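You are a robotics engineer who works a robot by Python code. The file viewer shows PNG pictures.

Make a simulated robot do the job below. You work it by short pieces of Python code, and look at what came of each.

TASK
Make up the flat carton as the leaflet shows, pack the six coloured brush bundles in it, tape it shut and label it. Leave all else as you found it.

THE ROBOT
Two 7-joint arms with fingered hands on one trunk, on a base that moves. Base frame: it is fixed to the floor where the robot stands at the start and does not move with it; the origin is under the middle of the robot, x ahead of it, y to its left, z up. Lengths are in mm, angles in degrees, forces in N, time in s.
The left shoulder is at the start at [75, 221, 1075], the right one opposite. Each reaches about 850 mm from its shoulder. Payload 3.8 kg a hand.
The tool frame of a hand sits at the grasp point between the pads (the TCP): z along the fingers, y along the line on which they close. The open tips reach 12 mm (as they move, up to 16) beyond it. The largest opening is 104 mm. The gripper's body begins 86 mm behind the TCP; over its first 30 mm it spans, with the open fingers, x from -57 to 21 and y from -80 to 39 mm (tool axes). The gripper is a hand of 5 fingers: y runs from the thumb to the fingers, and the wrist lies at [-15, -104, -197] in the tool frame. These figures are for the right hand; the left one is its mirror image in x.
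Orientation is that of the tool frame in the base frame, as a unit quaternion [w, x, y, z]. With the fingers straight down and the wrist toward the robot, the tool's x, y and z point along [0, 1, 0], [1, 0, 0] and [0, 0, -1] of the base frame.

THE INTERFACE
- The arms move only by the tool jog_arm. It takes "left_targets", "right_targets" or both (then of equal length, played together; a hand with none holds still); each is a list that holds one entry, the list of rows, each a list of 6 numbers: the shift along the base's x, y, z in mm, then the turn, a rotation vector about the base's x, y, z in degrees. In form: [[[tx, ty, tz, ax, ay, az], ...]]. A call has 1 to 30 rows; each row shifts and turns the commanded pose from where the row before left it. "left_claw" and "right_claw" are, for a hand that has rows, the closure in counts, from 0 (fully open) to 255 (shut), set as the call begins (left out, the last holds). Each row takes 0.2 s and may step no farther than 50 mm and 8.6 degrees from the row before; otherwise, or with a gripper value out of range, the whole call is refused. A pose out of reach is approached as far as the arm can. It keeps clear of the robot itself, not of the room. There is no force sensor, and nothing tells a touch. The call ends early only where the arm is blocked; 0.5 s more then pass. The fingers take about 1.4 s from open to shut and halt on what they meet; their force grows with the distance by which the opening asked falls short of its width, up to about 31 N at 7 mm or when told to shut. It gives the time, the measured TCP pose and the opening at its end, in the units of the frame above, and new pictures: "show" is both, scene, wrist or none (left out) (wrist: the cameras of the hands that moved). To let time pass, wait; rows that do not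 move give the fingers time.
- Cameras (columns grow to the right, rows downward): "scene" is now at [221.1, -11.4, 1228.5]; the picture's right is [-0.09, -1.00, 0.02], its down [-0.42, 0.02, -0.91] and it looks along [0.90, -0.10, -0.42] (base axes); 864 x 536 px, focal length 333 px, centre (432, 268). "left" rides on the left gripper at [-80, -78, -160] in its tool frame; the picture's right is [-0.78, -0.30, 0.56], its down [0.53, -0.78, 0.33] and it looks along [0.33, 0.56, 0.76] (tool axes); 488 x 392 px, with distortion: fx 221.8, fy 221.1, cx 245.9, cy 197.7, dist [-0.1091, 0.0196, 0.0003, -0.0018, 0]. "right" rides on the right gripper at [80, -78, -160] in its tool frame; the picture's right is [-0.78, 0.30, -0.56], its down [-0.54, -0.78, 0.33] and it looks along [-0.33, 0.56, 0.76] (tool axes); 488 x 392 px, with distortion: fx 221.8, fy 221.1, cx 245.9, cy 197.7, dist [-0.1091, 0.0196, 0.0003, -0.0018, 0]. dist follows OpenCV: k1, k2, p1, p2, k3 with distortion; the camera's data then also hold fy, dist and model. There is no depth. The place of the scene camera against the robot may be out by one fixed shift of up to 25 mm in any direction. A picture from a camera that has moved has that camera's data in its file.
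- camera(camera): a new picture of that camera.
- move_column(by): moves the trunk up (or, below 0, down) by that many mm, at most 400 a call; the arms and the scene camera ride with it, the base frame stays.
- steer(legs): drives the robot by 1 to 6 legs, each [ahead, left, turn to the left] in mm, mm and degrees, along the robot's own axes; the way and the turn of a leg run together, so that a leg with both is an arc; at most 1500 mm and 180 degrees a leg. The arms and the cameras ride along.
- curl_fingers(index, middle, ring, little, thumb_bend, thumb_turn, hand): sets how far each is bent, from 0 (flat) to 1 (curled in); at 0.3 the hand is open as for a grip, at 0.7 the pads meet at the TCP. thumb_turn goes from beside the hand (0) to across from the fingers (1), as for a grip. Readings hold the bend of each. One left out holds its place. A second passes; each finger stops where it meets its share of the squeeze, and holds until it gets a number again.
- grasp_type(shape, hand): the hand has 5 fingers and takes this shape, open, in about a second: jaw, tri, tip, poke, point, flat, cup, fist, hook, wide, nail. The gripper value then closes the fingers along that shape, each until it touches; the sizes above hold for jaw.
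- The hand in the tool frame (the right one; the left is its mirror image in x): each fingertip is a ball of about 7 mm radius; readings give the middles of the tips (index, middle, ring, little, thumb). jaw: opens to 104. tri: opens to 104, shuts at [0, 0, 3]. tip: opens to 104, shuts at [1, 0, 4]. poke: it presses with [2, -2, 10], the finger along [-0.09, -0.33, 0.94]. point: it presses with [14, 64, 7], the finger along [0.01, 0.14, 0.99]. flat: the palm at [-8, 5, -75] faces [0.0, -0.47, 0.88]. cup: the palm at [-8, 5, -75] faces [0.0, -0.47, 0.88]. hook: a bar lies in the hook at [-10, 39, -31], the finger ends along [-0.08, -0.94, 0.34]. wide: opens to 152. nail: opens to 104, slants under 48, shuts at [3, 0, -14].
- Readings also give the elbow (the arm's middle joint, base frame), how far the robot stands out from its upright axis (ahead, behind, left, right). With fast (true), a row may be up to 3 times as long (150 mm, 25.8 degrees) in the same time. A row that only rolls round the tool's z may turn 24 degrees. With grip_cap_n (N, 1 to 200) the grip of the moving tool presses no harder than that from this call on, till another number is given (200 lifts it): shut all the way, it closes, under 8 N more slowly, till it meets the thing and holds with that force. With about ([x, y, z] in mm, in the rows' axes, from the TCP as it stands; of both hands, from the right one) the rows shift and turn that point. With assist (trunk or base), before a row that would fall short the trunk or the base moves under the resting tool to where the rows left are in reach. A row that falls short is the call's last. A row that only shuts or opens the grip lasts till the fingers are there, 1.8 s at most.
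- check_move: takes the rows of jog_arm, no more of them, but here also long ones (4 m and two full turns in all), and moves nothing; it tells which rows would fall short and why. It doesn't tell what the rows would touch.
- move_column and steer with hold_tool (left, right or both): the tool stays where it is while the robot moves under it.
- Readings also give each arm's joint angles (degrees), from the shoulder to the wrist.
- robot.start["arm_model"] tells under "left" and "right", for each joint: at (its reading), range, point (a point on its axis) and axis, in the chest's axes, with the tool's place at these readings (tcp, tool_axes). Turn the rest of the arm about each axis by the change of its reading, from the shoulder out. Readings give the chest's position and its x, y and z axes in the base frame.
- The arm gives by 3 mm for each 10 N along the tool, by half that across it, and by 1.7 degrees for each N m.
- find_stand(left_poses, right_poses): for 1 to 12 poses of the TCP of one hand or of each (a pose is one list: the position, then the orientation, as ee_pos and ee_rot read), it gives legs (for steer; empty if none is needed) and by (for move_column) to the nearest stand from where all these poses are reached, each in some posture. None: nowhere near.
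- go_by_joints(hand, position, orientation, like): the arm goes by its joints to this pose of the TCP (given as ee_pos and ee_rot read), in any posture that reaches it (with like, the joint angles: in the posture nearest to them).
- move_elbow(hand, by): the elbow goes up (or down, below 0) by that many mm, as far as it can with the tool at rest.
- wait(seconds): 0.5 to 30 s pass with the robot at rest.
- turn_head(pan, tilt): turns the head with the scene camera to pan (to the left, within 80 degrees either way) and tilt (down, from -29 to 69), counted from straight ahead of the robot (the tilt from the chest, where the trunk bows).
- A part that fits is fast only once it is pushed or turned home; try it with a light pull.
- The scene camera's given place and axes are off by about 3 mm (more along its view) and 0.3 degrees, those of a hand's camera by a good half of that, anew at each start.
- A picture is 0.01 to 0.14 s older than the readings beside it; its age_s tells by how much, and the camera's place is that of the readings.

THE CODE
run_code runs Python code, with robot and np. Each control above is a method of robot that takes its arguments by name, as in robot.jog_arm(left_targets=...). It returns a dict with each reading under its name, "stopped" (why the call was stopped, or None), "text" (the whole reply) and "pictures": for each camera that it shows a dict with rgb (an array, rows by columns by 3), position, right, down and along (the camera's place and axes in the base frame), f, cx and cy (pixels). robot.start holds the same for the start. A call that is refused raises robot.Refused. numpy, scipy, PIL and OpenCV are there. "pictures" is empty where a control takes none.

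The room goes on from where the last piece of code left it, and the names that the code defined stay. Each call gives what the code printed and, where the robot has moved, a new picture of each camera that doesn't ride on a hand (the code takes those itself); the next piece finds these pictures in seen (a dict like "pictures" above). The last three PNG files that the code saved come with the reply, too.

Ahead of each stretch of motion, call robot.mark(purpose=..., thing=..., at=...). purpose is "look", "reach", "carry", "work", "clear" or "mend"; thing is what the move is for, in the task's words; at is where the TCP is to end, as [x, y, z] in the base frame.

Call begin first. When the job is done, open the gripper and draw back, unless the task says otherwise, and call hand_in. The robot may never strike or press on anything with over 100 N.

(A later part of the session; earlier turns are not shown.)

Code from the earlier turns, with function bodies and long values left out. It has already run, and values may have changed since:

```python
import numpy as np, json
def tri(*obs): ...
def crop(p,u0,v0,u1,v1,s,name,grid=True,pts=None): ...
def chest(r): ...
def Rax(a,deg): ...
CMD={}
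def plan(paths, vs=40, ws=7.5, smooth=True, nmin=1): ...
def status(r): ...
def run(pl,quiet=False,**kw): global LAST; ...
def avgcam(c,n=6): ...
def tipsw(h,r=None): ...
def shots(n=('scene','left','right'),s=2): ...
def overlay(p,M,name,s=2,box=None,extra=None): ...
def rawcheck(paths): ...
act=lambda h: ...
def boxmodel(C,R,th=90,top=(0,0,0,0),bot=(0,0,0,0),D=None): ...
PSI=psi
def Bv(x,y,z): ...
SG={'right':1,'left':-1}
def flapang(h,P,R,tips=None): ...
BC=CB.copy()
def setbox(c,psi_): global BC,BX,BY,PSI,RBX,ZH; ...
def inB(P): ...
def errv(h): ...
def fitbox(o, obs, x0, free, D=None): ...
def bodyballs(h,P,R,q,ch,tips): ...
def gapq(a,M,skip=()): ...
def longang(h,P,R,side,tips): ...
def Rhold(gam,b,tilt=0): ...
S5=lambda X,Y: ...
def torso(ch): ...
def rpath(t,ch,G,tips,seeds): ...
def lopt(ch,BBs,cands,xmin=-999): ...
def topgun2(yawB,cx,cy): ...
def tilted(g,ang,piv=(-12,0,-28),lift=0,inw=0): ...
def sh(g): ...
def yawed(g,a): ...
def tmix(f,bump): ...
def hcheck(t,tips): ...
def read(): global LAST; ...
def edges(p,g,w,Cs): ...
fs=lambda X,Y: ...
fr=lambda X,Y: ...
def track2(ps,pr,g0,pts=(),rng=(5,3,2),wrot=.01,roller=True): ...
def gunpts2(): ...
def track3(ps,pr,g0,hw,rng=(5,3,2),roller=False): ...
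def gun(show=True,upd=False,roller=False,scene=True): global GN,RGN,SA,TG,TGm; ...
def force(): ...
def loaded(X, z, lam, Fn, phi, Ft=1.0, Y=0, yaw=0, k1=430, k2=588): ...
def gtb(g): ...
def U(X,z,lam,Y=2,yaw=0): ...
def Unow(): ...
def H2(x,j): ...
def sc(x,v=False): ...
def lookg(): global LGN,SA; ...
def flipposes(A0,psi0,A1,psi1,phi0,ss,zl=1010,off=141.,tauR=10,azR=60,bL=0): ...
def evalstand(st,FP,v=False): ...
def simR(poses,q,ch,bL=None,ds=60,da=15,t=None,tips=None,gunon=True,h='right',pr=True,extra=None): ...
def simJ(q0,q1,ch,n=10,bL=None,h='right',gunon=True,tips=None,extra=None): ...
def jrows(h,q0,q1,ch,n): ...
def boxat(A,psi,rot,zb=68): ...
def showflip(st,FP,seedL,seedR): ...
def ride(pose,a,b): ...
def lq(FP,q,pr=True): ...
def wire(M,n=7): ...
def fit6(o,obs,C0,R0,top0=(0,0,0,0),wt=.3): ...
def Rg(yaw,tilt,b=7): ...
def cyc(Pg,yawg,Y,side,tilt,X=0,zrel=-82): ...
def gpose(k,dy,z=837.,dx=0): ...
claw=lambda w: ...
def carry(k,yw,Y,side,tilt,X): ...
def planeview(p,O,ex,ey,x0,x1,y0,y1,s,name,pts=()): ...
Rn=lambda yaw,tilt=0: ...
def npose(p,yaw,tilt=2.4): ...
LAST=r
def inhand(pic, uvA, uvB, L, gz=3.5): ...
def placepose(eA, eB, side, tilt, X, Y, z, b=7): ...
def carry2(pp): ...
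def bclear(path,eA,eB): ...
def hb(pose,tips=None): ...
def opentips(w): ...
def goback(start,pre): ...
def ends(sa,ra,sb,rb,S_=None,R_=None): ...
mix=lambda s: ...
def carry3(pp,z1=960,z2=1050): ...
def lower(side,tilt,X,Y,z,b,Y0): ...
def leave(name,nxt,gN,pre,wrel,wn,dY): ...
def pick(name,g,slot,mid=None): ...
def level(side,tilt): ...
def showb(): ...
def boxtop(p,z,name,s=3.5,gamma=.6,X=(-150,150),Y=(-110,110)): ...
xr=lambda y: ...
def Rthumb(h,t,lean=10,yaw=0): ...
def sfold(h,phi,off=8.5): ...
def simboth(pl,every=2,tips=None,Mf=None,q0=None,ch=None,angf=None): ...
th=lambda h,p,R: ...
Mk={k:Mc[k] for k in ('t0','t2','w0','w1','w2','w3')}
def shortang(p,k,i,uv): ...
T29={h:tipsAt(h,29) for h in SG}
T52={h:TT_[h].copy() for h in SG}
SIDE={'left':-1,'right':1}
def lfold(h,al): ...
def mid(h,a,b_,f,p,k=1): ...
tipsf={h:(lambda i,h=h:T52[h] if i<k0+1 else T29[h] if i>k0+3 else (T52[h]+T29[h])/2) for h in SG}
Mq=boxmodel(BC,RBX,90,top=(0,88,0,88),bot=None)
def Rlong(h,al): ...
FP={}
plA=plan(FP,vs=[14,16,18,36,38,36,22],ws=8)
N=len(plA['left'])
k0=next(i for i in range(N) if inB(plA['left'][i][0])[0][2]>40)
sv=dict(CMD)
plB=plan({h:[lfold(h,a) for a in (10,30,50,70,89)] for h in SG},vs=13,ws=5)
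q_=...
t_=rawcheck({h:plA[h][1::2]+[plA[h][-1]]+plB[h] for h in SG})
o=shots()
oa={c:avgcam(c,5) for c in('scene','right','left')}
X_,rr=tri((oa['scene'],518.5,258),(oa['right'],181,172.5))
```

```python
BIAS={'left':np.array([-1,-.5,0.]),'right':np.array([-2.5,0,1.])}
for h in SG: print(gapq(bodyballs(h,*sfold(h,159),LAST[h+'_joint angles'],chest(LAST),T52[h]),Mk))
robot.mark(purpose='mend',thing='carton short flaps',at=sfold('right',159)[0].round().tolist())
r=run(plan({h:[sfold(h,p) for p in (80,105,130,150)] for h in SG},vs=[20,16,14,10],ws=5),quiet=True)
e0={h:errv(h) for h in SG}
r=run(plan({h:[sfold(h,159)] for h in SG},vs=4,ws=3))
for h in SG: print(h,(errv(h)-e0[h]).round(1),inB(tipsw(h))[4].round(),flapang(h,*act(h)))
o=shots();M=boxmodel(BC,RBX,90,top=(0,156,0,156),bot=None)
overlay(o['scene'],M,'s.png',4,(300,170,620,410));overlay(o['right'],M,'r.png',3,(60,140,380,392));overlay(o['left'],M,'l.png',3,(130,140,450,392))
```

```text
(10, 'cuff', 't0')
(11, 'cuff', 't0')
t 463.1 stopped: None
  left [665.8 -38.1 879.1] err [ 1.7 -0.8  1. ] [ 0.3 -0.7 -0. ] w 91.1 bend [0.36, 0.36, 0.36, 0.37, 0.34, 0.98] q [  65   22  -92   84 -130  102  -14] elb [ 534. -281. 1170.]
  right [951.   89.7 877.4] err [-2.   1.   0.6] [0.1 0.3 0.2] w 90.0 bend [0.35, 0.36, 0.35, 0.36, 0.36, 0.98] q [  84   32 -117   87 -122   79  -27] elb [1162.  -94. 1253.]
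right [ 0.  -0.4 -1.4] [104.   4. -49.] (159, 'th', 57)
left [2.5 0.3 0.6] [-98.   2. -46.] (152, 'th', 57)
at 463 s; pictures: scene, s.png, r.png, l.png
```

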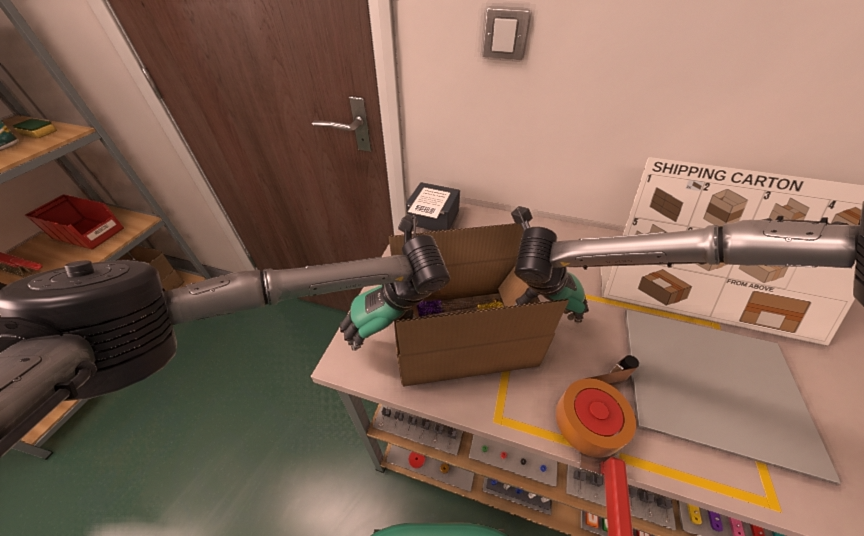

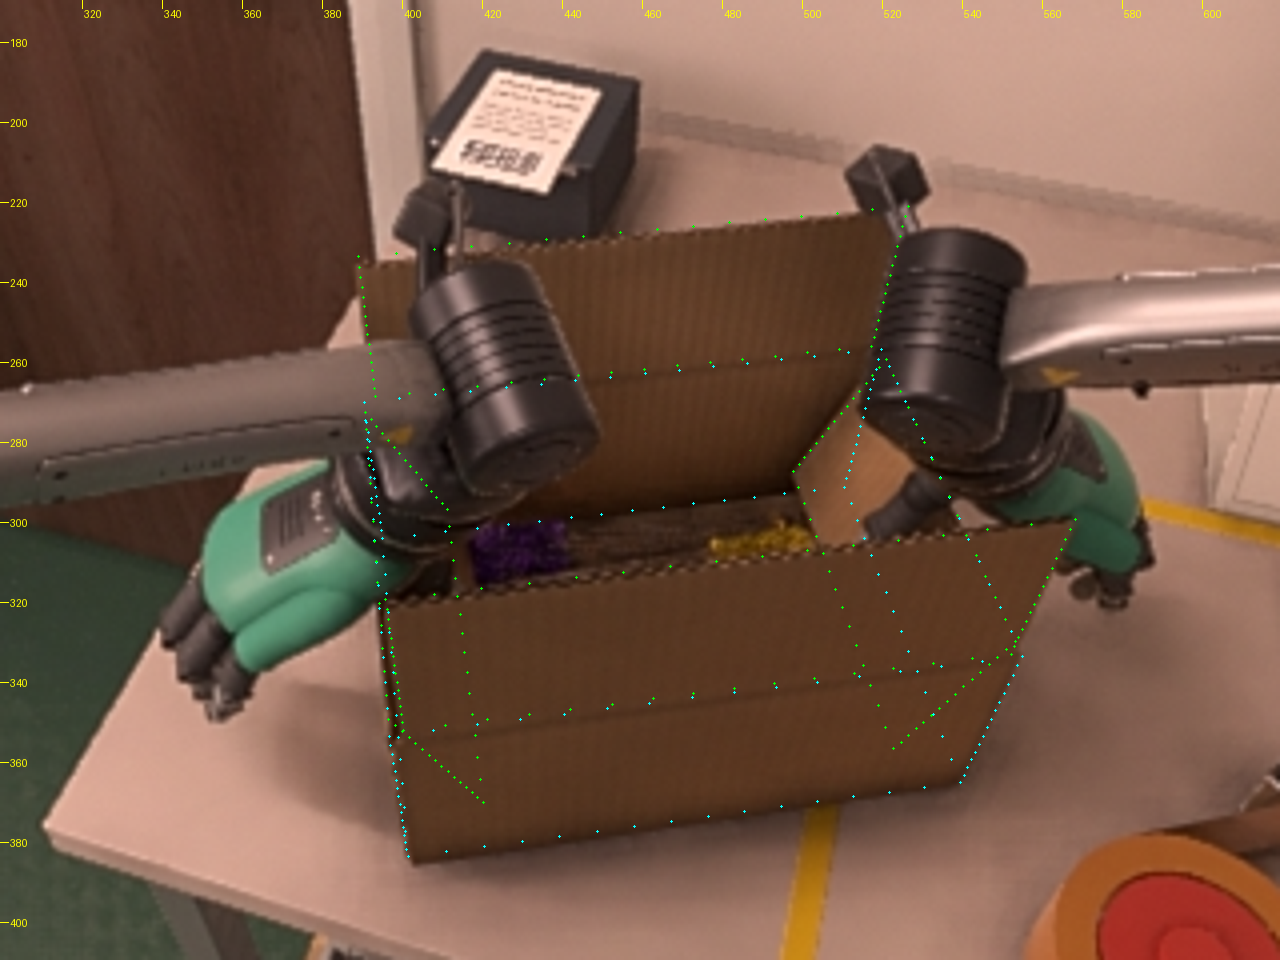

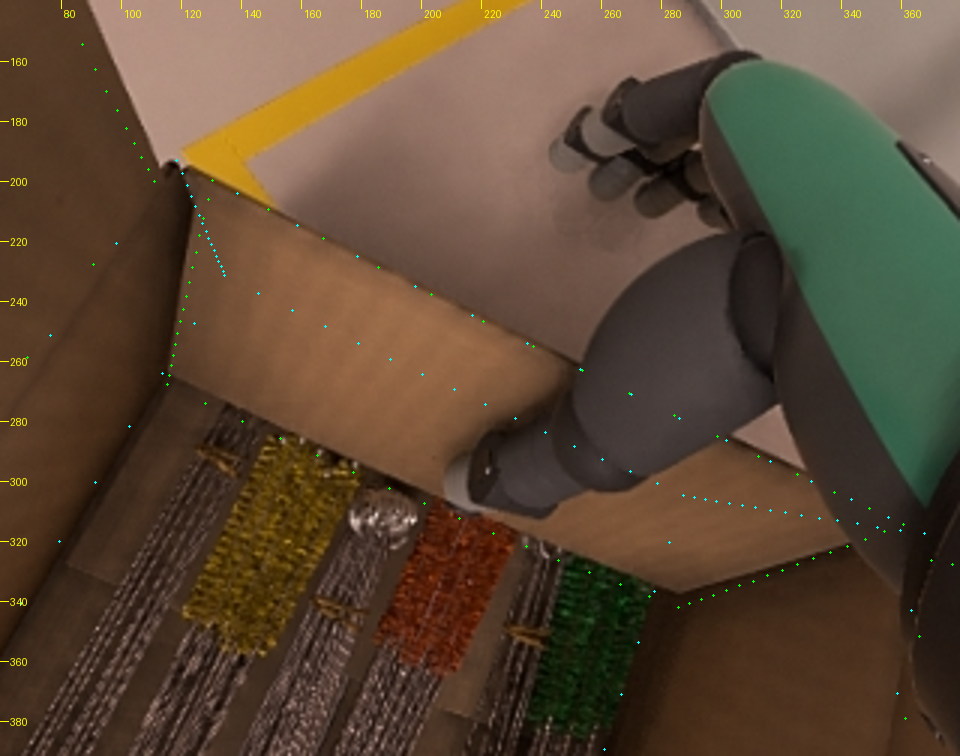

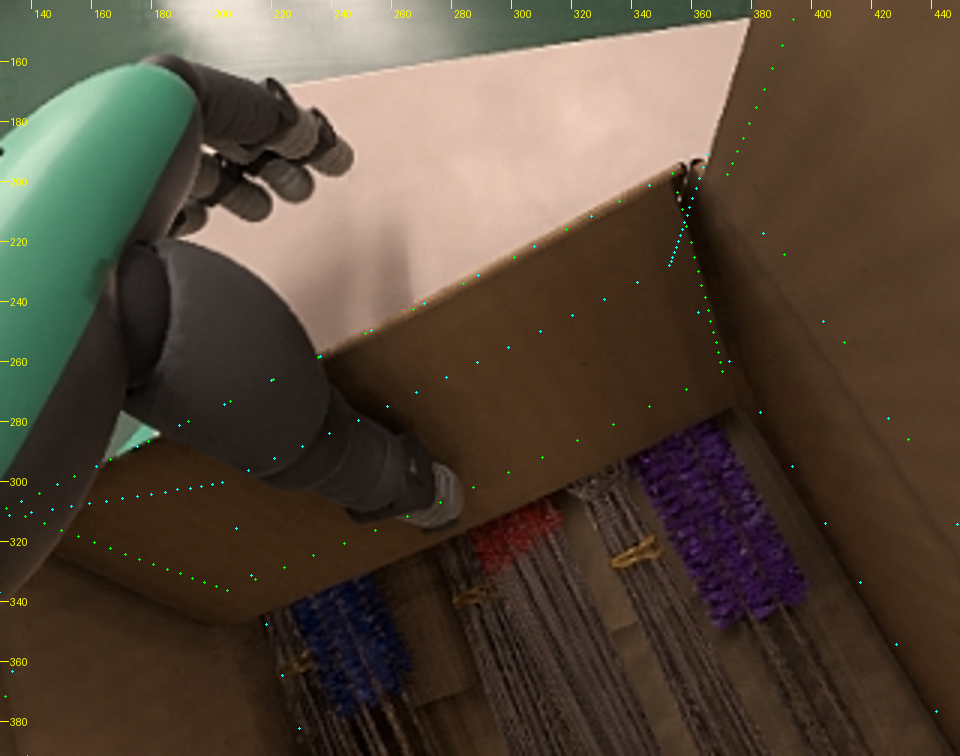

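```python
a0=shortang(o['left'],'t3',3,(374,275.5));print(a0)
r=robot.wait(seconds=4);LAST=r;status(r)
o=shots();overlay(o['left'],M,'l.png',3,(130,140,450,392))
```

```text
(np.float64(4.1), np.float64(149.5))
t 467.1 stopped: None
  left [666.9 -37.  880.2] err [2.8 0.3 2.1] [ 0.2 -0.8 -0.2] w 88.5 bend [0.36, 0.36, 0.36, 0.37, 0.37, 0.98] q [  65   22  -92   84 -130  102  -14] elb [ 534. -281. 1170.]
  right [949.6  90.2 877.2] err [-3.4  1.5  0.4] [0.3 0.2 0.3] w 90.4 bend [0.35, 0.36, 0.35, 0.36, 0.36, 0.98] q [  84   32 -117   87 -122   79  -27] elb [1158.  -94. 1255.]
at 467 s; pictures: scene, s.png, r.png, l.png
```

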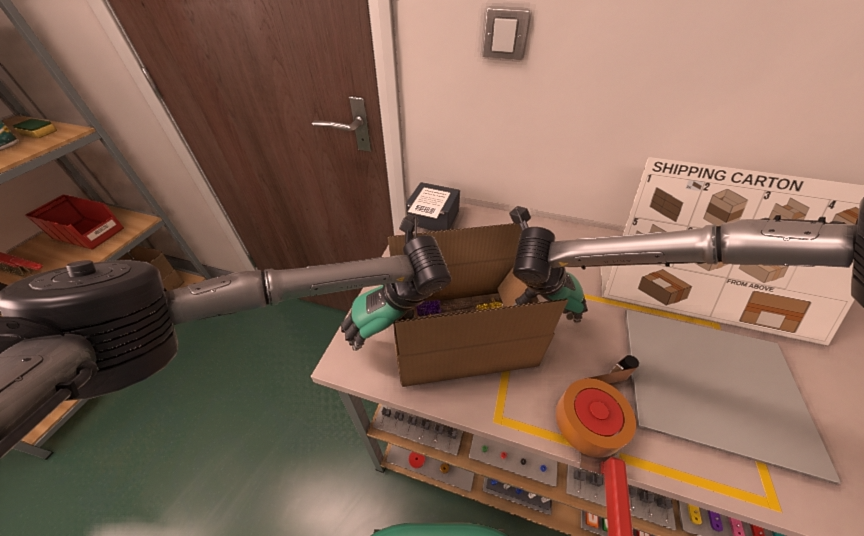

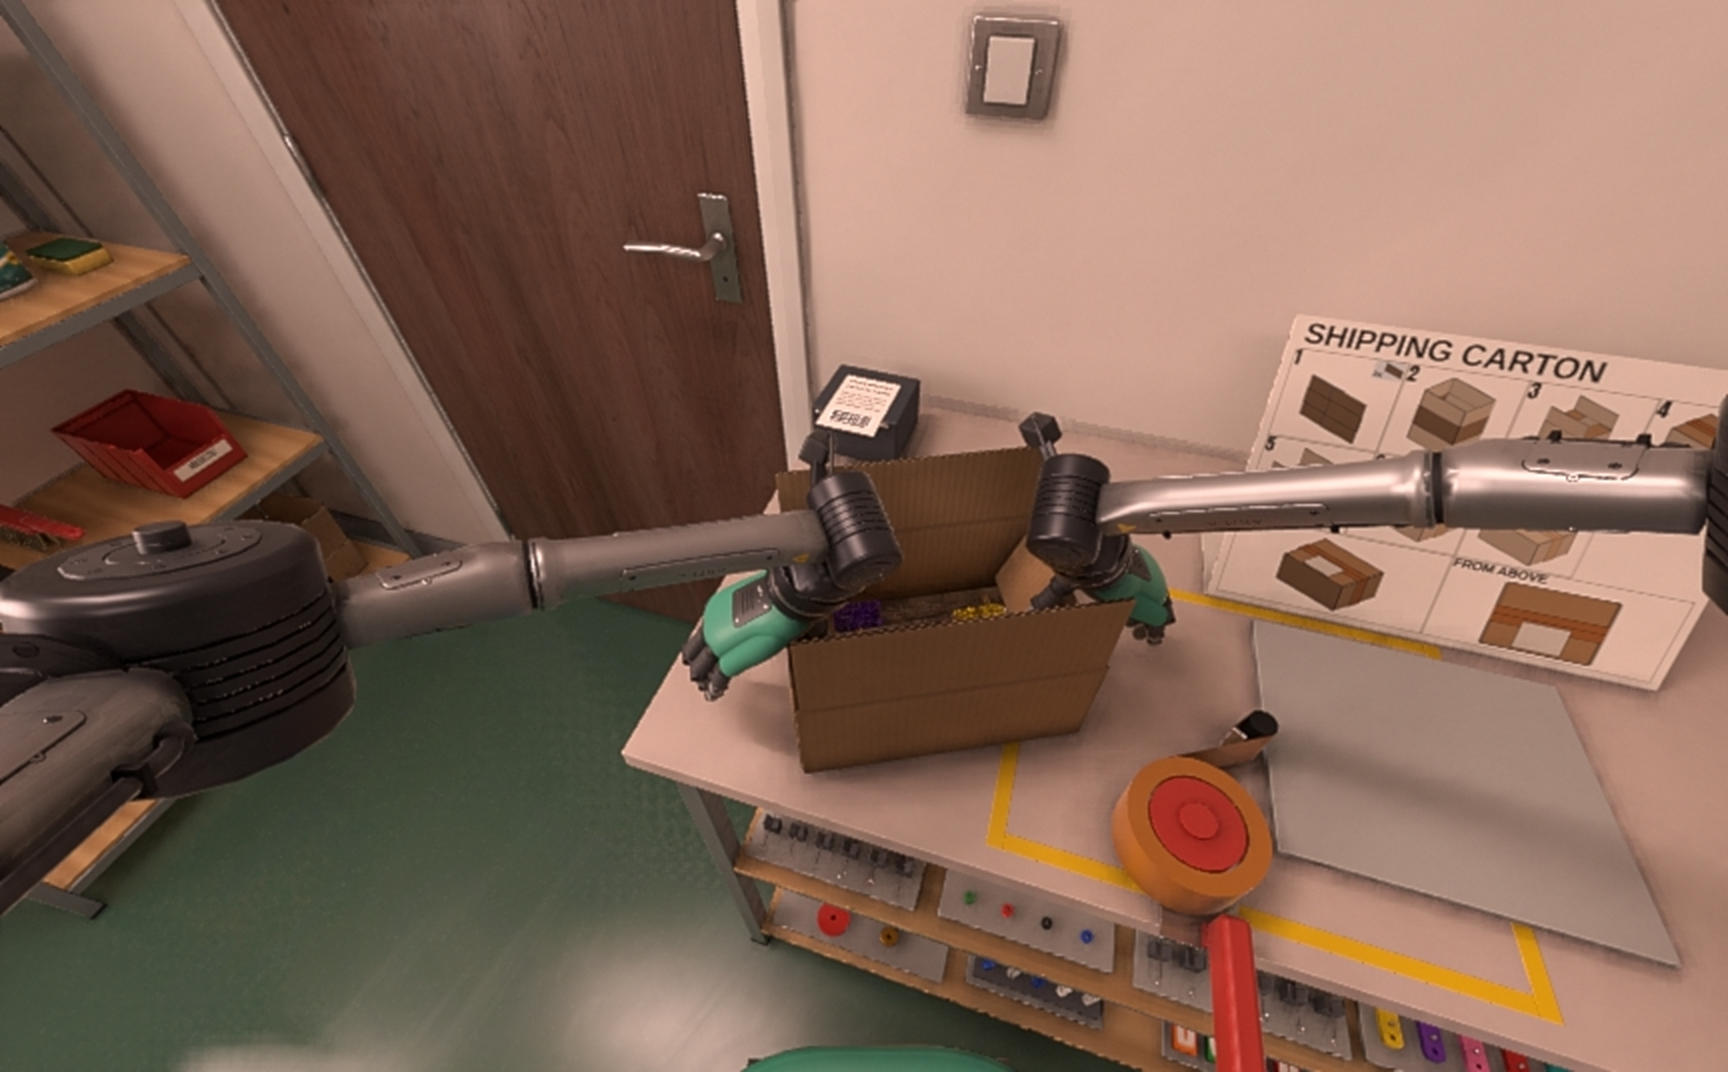

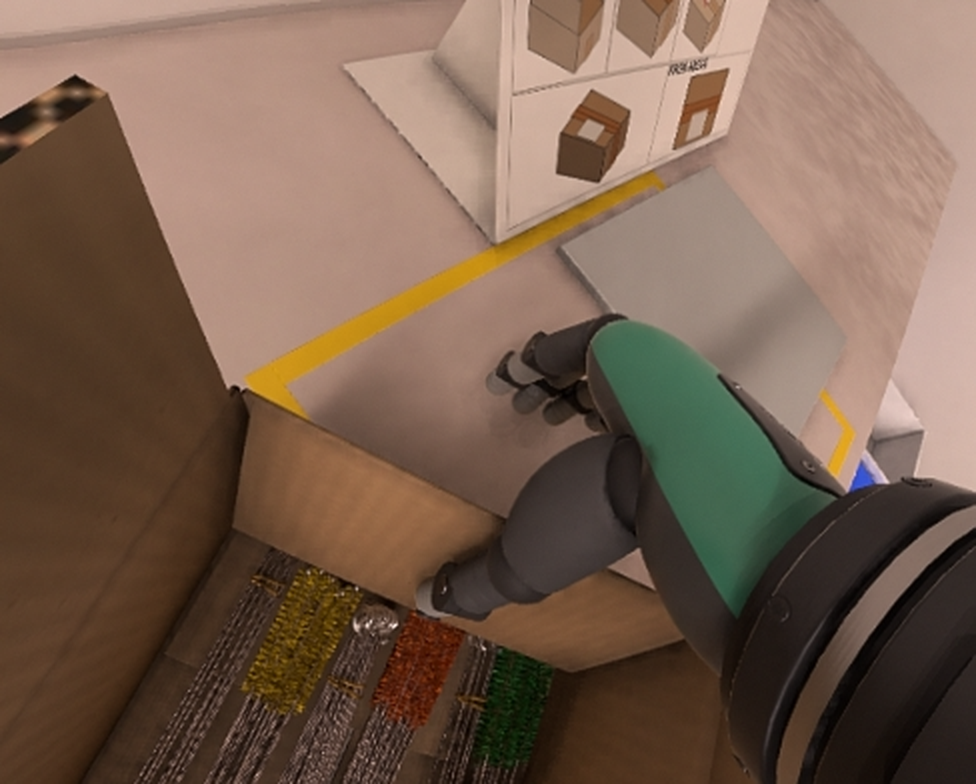

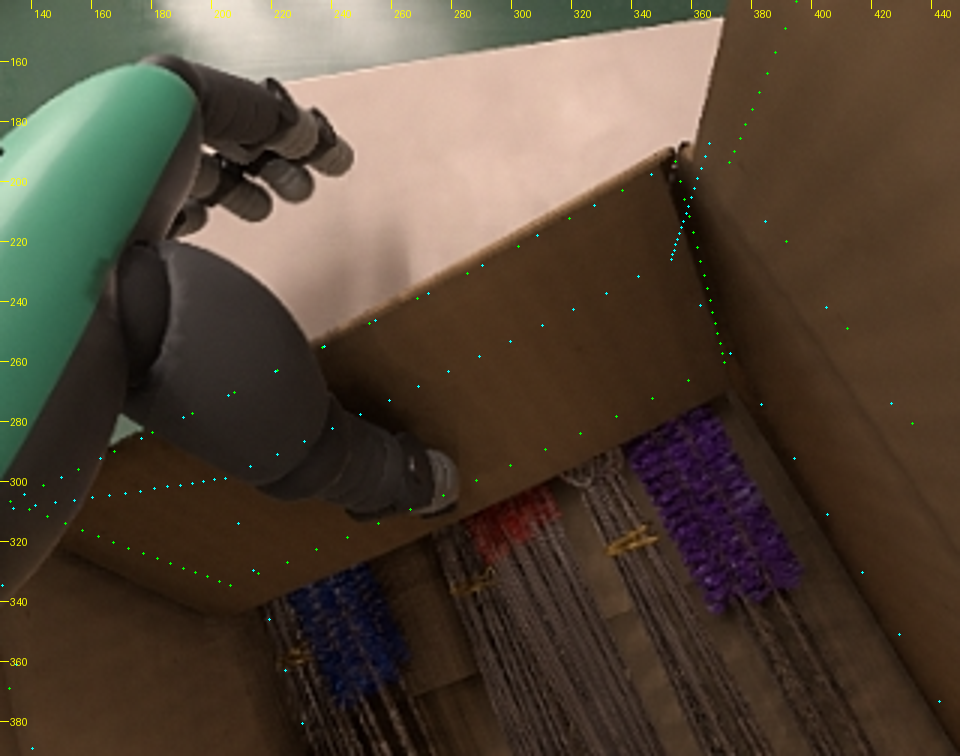

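```python
setbox(BC+Bv(-2.5,-1,0),PSI)
FP={h:[sfold(h,140),sfold(h,120),sfold(h,100),(sfold(h,80)[0]+[0,0,6],sfold(h,80)[1]),plA[h][k0]] for h in SG}
robot.mark(purpose='clear',thing='carton short flaps',at=plA['right'][k0][0].round().tolist())
r=run(plan(FP,vs=[14,16,16,18,30],ws=7))
oa={c:avgcam(c,5) for c in('scene','right','left')}
crop(oa['scene'],380,200,580,400,5,'s.png');crop(oa['right'],40,140,200,320,6,'r.png');crop(oa['left'],310,180,410,380,5,'l.png')
```

```text
t 469.1 stopped: None
  left [697.1 -25.6 995.6] err [-3.8 -2.4  1.7] [ 0.1 -0.3 -0.3] w 89.8 bend [0.36, 0.36, 0.36, 0.37, 0.35, 0.98] q [  69   31  -78  100 -119  103   -4] elb [ 495. -294. 1206.]
  right [912.   77.4 995.2] err [-2.   2.9  1.4] [ 0.4  0.3 -0.2] w 92.3 bend [0.35, 0.36, 0.35, 0.36, 0.34, 0.98] q [  94   45 -107  100 -108   74  -48] elb [1223. -108. 1301.]
at 469 s; pictures: scene, s.png, r.png, l.png
```

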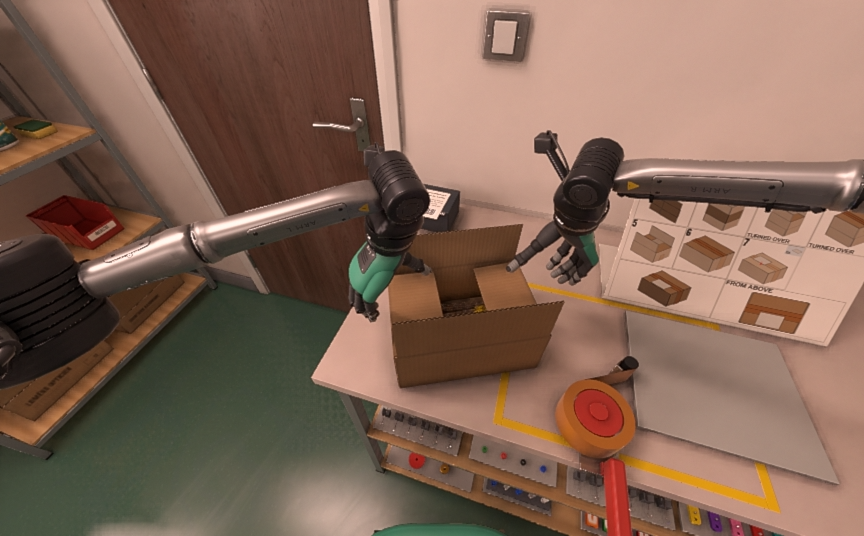

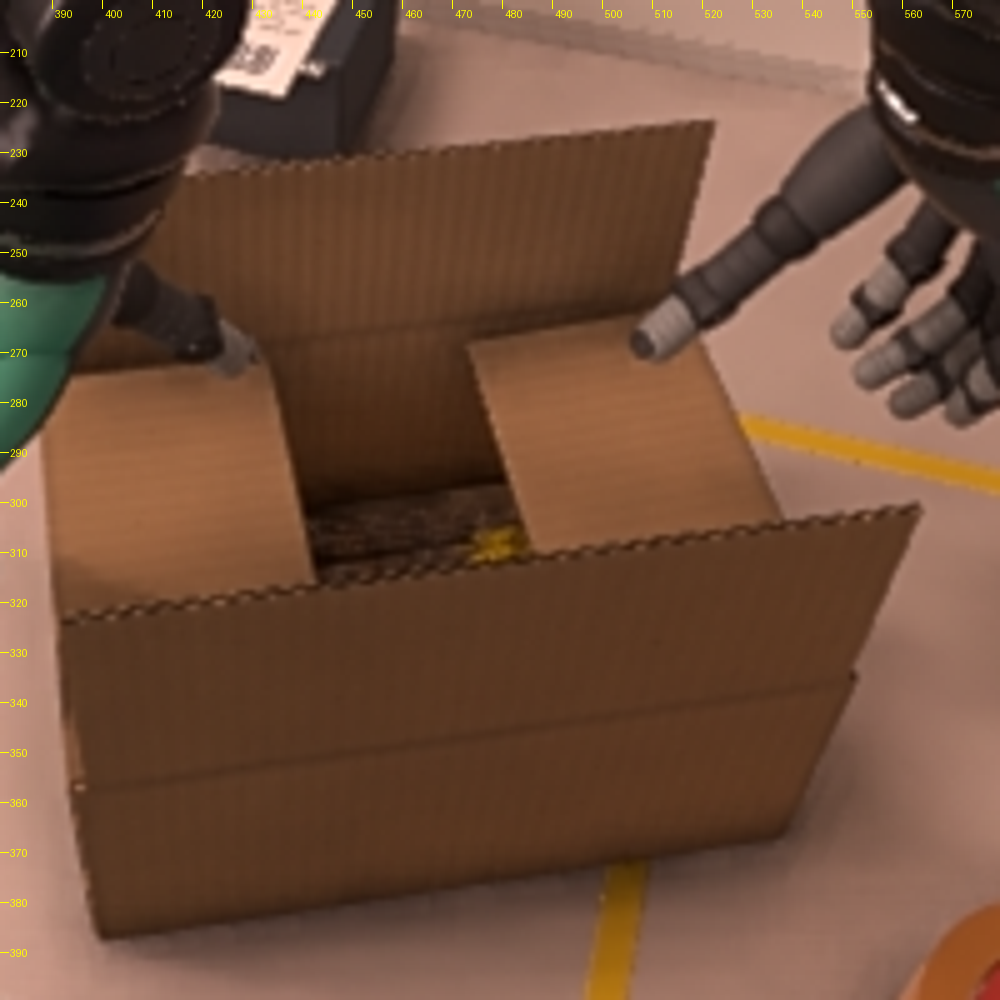

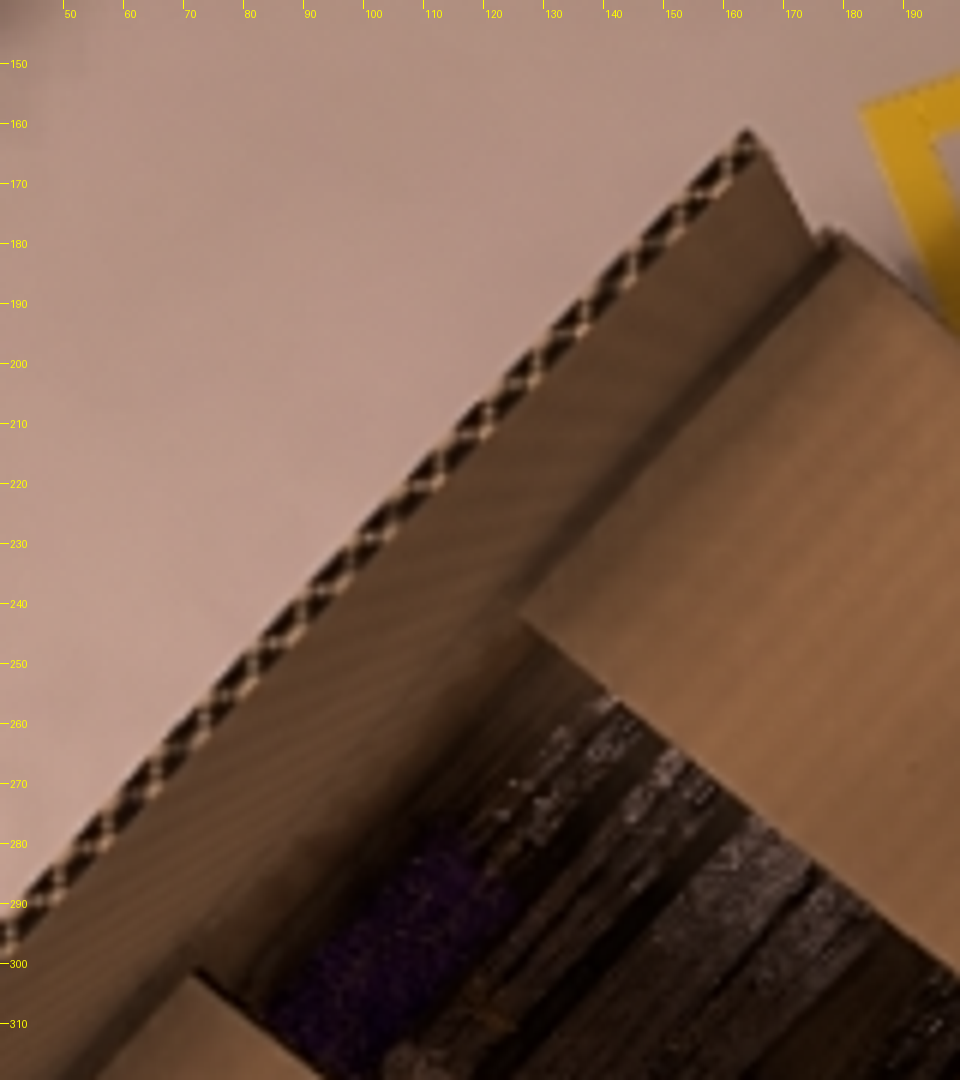

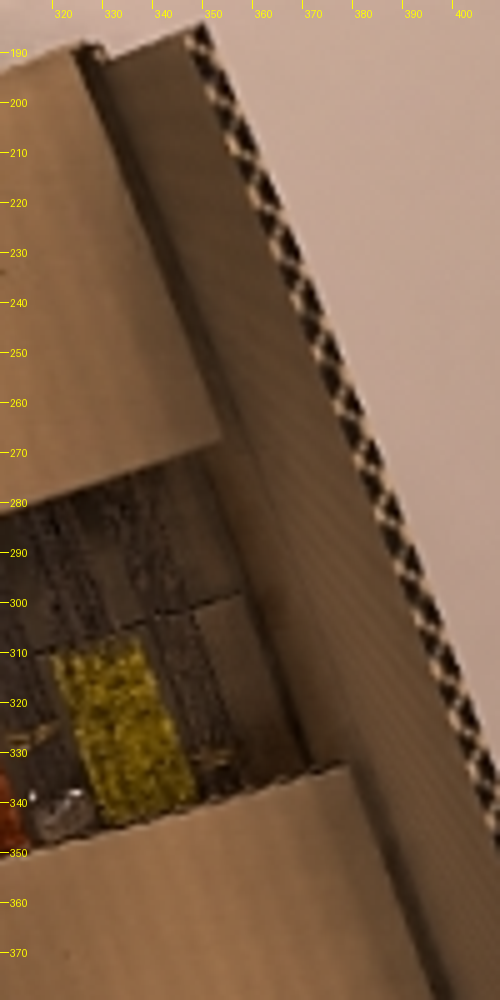

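```python
obs=[('t2',3,'scene',522,224.3),('t0',2,'scene',563,301),('t0',3,'scene',392,323.5),('w0',2,'scene',550.5,335),('w0',3,'scene',393.5,357),('w0',0,'scene',399.5,387),('w0',1,'scene',536,367),
('t2',3,'right',164.5,162.5),('w1',2,'right',177.5,178),('t2',2,'left',349,185.5),('w2',2,'left',328,188.5),
('t1',2,'scene',473.3,268.7),('t1',2,'right',126,243),('t1',2,'left',379.5,333),('t3',3,'scene',433,271.5),('t3',3,'right',71.5,302),('t3',3,'left',354,267.3)]
xb,Mb=fitbox(oa,obs,[*BC,PSI,90,0,90,0,90,0,0,0,0],[0,1,2,3,5,6,7,8])
for nm,ob in [('right tip far',[(oa['right'],126,243),(oa['left'],379.5,333)]),('left tip far',[(oa['right'],71.5,302),(oa['left'],354,267.3)])]:
    X_,rr=tri(*ob);print(nm,inB(X_).round(1),rr)
print(BC,PSI)
```

```text
fit [803.2  18.2 871.7  24.7  90.    1.3  92.9   0.9  90.4   0.    0.    0.    0. ] res 1.9
right tip far [[36.4 86.4 -8.4]] [0.9, 0.9]
left tip far [[-45.4  84.3  -3.9]] [0.1, 0.1]
[806.6  19.3 876. ] 23.8
at 469 s; pictures: none, as the robot has not moved
```

```python
setbox([803.4,18.3,874.3],24.7);Mq=boxmodel(BC,RBX,90,top=(-1,91,-1,91),bot=None)
BIAS={'left':np.array([-1.5,-1,0.5]),'right':np.array([-1.5,1.5,0.5])}
FP={}
for h in SG:
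    s=SG[h];a=CMD[h];c=lfold(h,-8);cB=inB(c[0])[0]
    FP[h]=[mid(h,a,c,.17,(s*112,-4*(h=='left')+8*(h=='right'),104)),mid(h,a,c,.6,((s*112+cB[0])/2,cB[1]*.55,146)),mid(h,a,c,.95,(cB[0],cB[1]+SIDE[h]*5,134)),c]
plA=plan(FP,vs=[36,38,36,22],ws=8)
q_=simboth(plA,2,tips={h:(lambda i,h=h:T52[h] if i<1 else T29[h] if i>2 else (T52[h]+T29[h])/2) for h in SG},Mf=Mq)
t_=rawcheck(plA);print(t_);assert 'every row' in t_
robot.mark(purpose='reach',thing='carton long flaps',at=plA['right'][-1][0].round().tolist())
r=run(plA,left_claw=148,right_claw=148)
for h in SG: print(h,inB(tipsw(h)).round().tolist(),LAST[h+'_fingertips'])
o=shots()
overlay(o['scene'],Mq,'s.png',3,(280,100,640,420));overlay(o['right'],Mq,'r.png',2);overlay(o['left'],Mq,'l.png',2)
```

```text
0 r [118   6  88] [  96   46 -106  101 -105   73  -57] e0  (59, 'f1', 't1') | l [-112    1   88] [  69   29  -75  100 -116  106    3] e0  (28, 'f3', 't0') (125, 'th', 'th') 182
2 r [102  14 118] [  97   46 -104   99 -100   72  -74] e0  (43, 'f0', 't2') | l [-111  -12  118] [  69   29  -70  102 -112  111   20] e0  (18, 'f3', 't0') (130, 'wrist', 'wrist') 221
4 r [ 79  30 139] [  98   42 -101   92  -95   70  -91] e0  (39, 'f1', 't2') | l [-106  -31  139] [  70   28  -68  105 -107  112   38] e0  (28, 'f2', 't0') (118, 'wrist', 'cam') 257
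6 r [ 54  50 146] [  96   35  -98   83  -89   69 -110] e0  (33, 'f1', 't2') | l [-99 -52 146] [  68   27  -66  108 -104  111   57] e0  (27, 'f2', 't0') (117, 'wrist', 'cam') 288
8 r [ 19  77 142] [  93   25  -96   68  -84   69 -130] e0  (20, 'f2', 't2') | l [-91 -81 142] [  65   26  -65  112 -105  110   76] e0  (22, 'f0', 't0') (132, 'th', 'th') 324
10 r [  4  89 130] [  90   18  -93   57  -80   70 -147] e0  (17, 'f1', 't2') | l [-88 -94 130] [  62   26  -64  114 -107  107   89] e0  (20, 'f1', 't0') (140, 'wrist', 'fore') 328
12 r [ 4 84 85] [  86   17  -94   55  -81   67 -152] e0  (6, 'f1', 't2') | l [-88 -89  84] [  58   27  -67  112 -112  102   89] e0  (8, 'f1', 't0') (136, 'wrist', 'cam') 298
every row is in reach
t 472.2 stopped: None
  left [ 757.3  -97.3 1012.3] err [-3.3  1.6 -1.5] [ 0.2 -0.   0.1] w 44.6 bend [0.53, 0.53, 0.53, 0.53, 0.52, 1.0] q [  74   32  -83  113 -102   89   92] elb [ 488. -291. 1222.]
  right [ 771.5   97.6 1013.8] err [-0.2  1.1 -0.5] [-0.3  0.2 -0.1] w 43.2 bend [0.54, 0.53, 0.53, 0.53, 0.54, 1.0] q [  85   18  -93   55  -82   68 -152] elb [1087.  -90. 1268.]
right [[-6.0, 108.0, 70.0], [10.0, 109.0, 65.0], [27.0, 111.0, 63.0], [42.0, 119.0, 68.0], [7.0, 57.0, 95.0]] [[5.9, 28.1, 4.1], [-11.3, 29.1, 3.9], [-28.0, 29.5, -0.2], [-41.3, 32.5, -11.4], [0.2, -30.5, 3.3]]
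left [[-93.0, -107.0, 63.0], [-76.0, -106.0, 64.0], [-60.0, -108.0, 67.0], [-45.0, -115.0, 78.0], [-94.0, -59.0, 97.0]] [[-5.8, 28.6, 4.5], [11.4, 28.7, 3.8], [27.2, 30.3, 1.0], [42.4, 31.4, -12.3], [-0.6, -30.0, 3.3]]
at 472 s; pictures: scene, s.png, r.png, l.png
```

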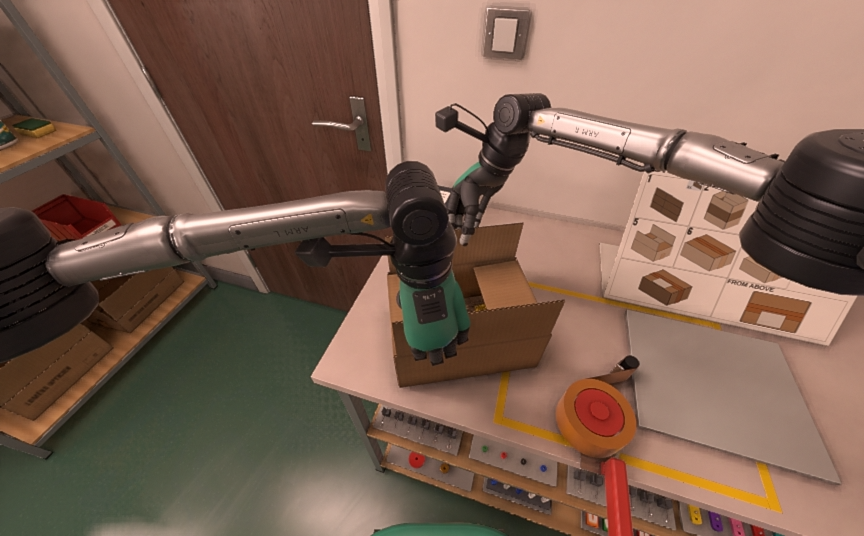

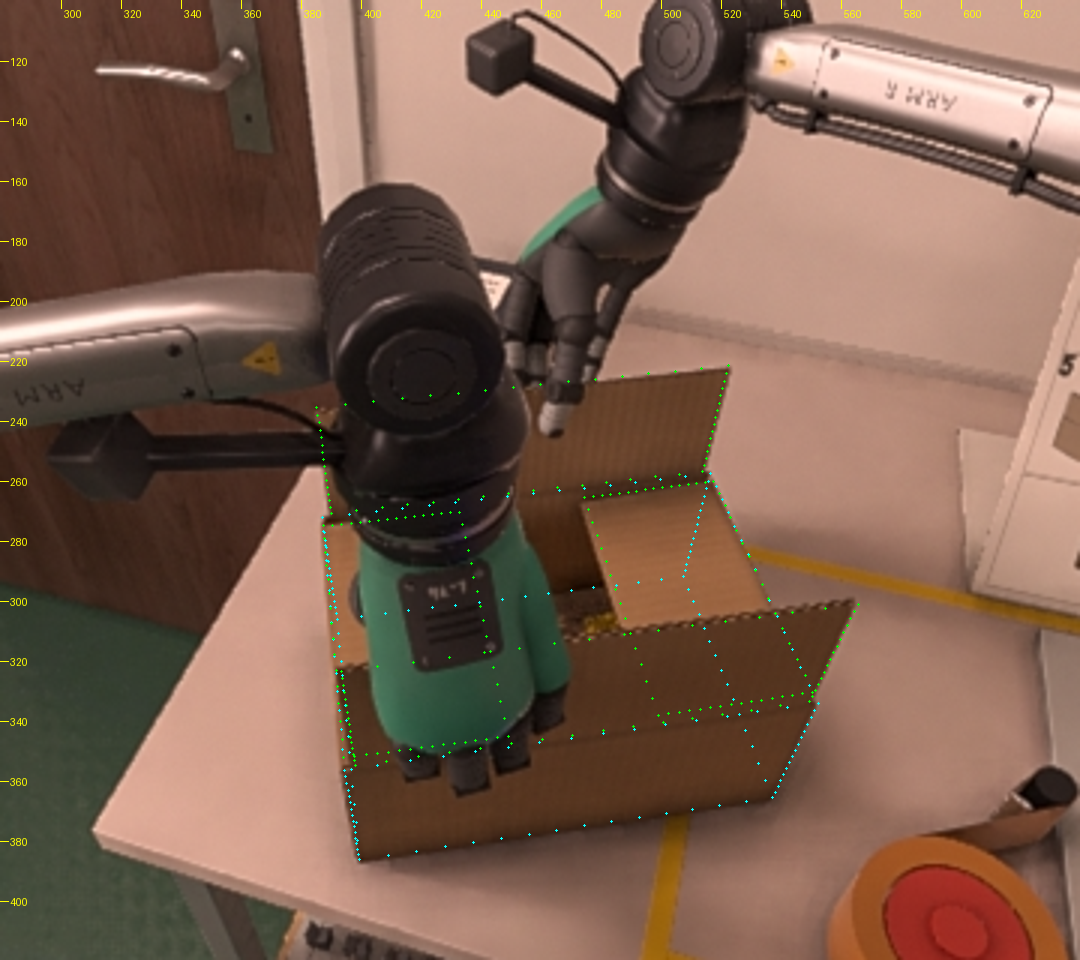

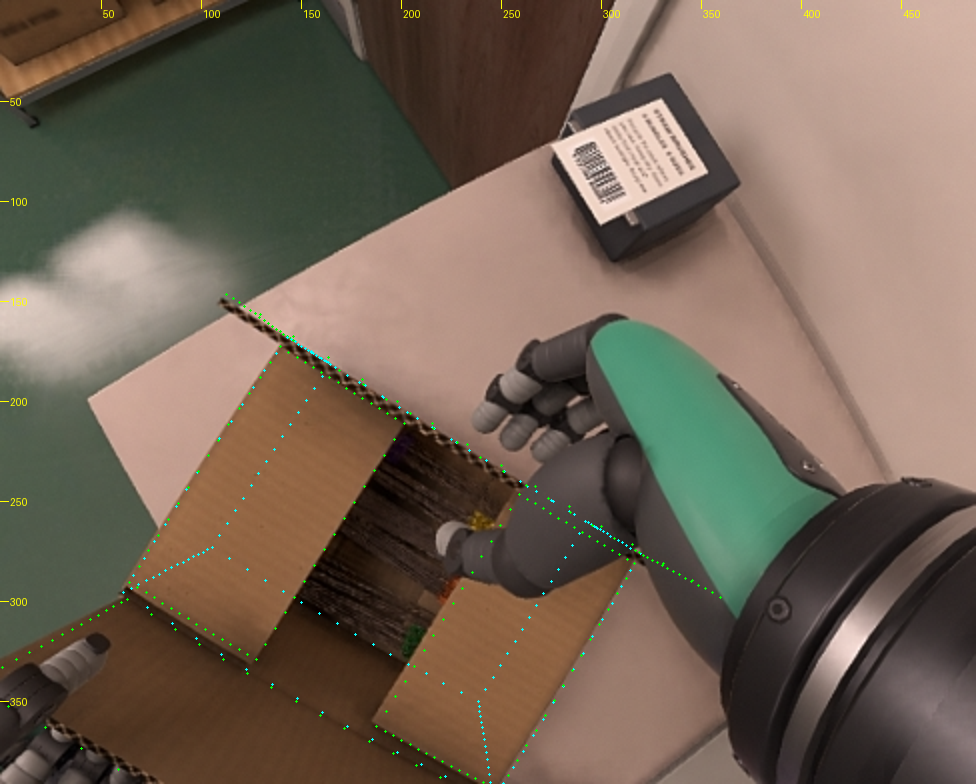

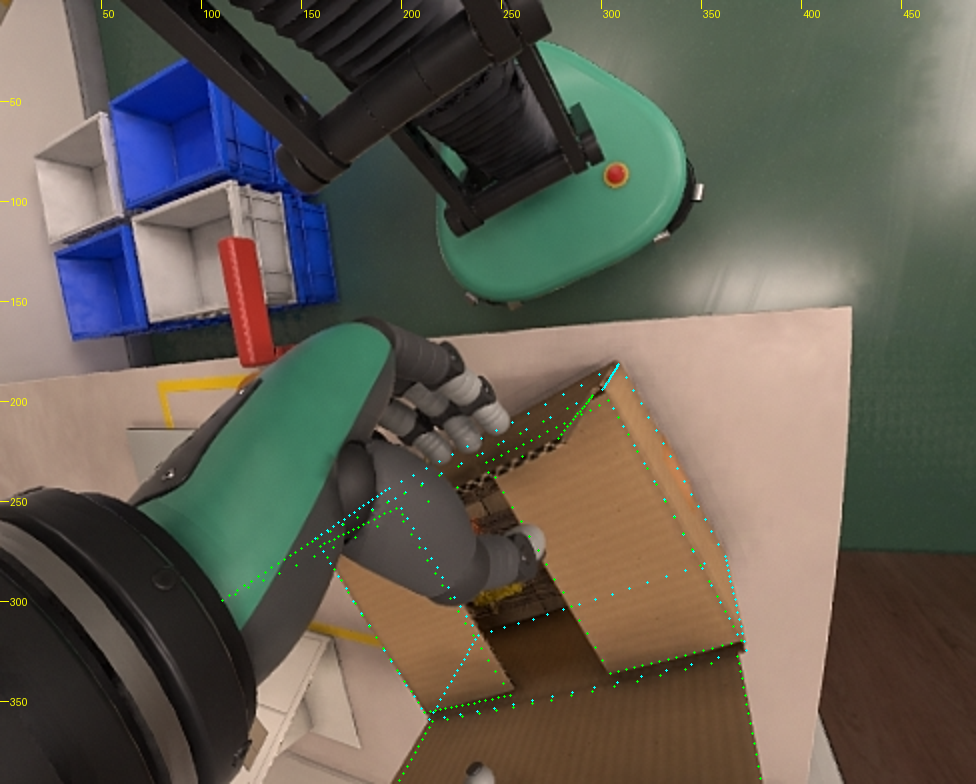

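```python
for h in SG: T29[h]=np.array(LAST[h+'_fingertips'])
BIAS={'left':np.array([-2,0,0.]),'right':np.array([-1,1.,0.])}
plB=plan({h:[lfold(h,a) for a in (10,30,50,70,87)] for h in SG},vs=12,ws=5)
t_=rawcheck(plB);print(t_);assert 'every row' in t_
robot.mark(purpose='work',thing='carton long flaps',at=plB['left'][-1][0].round().tolist())
r=run(plB)
for h in SG: print(h,inB(tipsw(h)).round().tolist())
o=shots();Mq=boxmodel(BC,RBX,90,top=(86,91,86,91),bot=None)
overlay(o['scene'],Mq,'s.png',3,(280,100,640,420));overlay(o['right'],Mq,'r.png',2);overlay(o['left'],Mq,'l.png',2)
```

```text
every row is in reach
t 474.8 stopped: None
  left [720.  -26.6 956.4] err [-1.3 -2.2  2.2] [-0.1 -0.4 -0.1] w 44.4 bend [0.53, 0.53, 0.53, 0.53, 0.52, 1.0] q [ 69  22 -78  71 -83  92  67] elb [ 528. -269. 1199.]
  right [806.8  22.1 967.3] err [0.3 2.9 5.3] [ 0.4  0.7 -0. ] w 43.0 bend [0.54, 0.53, 0.55, 0.53, 0.54, 1.0] q [  82   41  -99   95 -102   46 -127] elb [1202. -104. 1255.]
right [[-5.0, 28.0, 29.0], [11.0, 29.0, 23.0], [27.0, 28.0, 21.0], [44.0, 37.0, 25.0], [6.0, -28.0, 43.0]]
left [[-93.0, -35.0, 17.0], [-76.0, -30.0, 19.0], [-61.0, -28.0, 24.0], [-47.0, -29.0, 38.0], [-102.0, 23.0, 29.0]]
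at 475 s; pictures: scene, s.png, r.png, l.png
```

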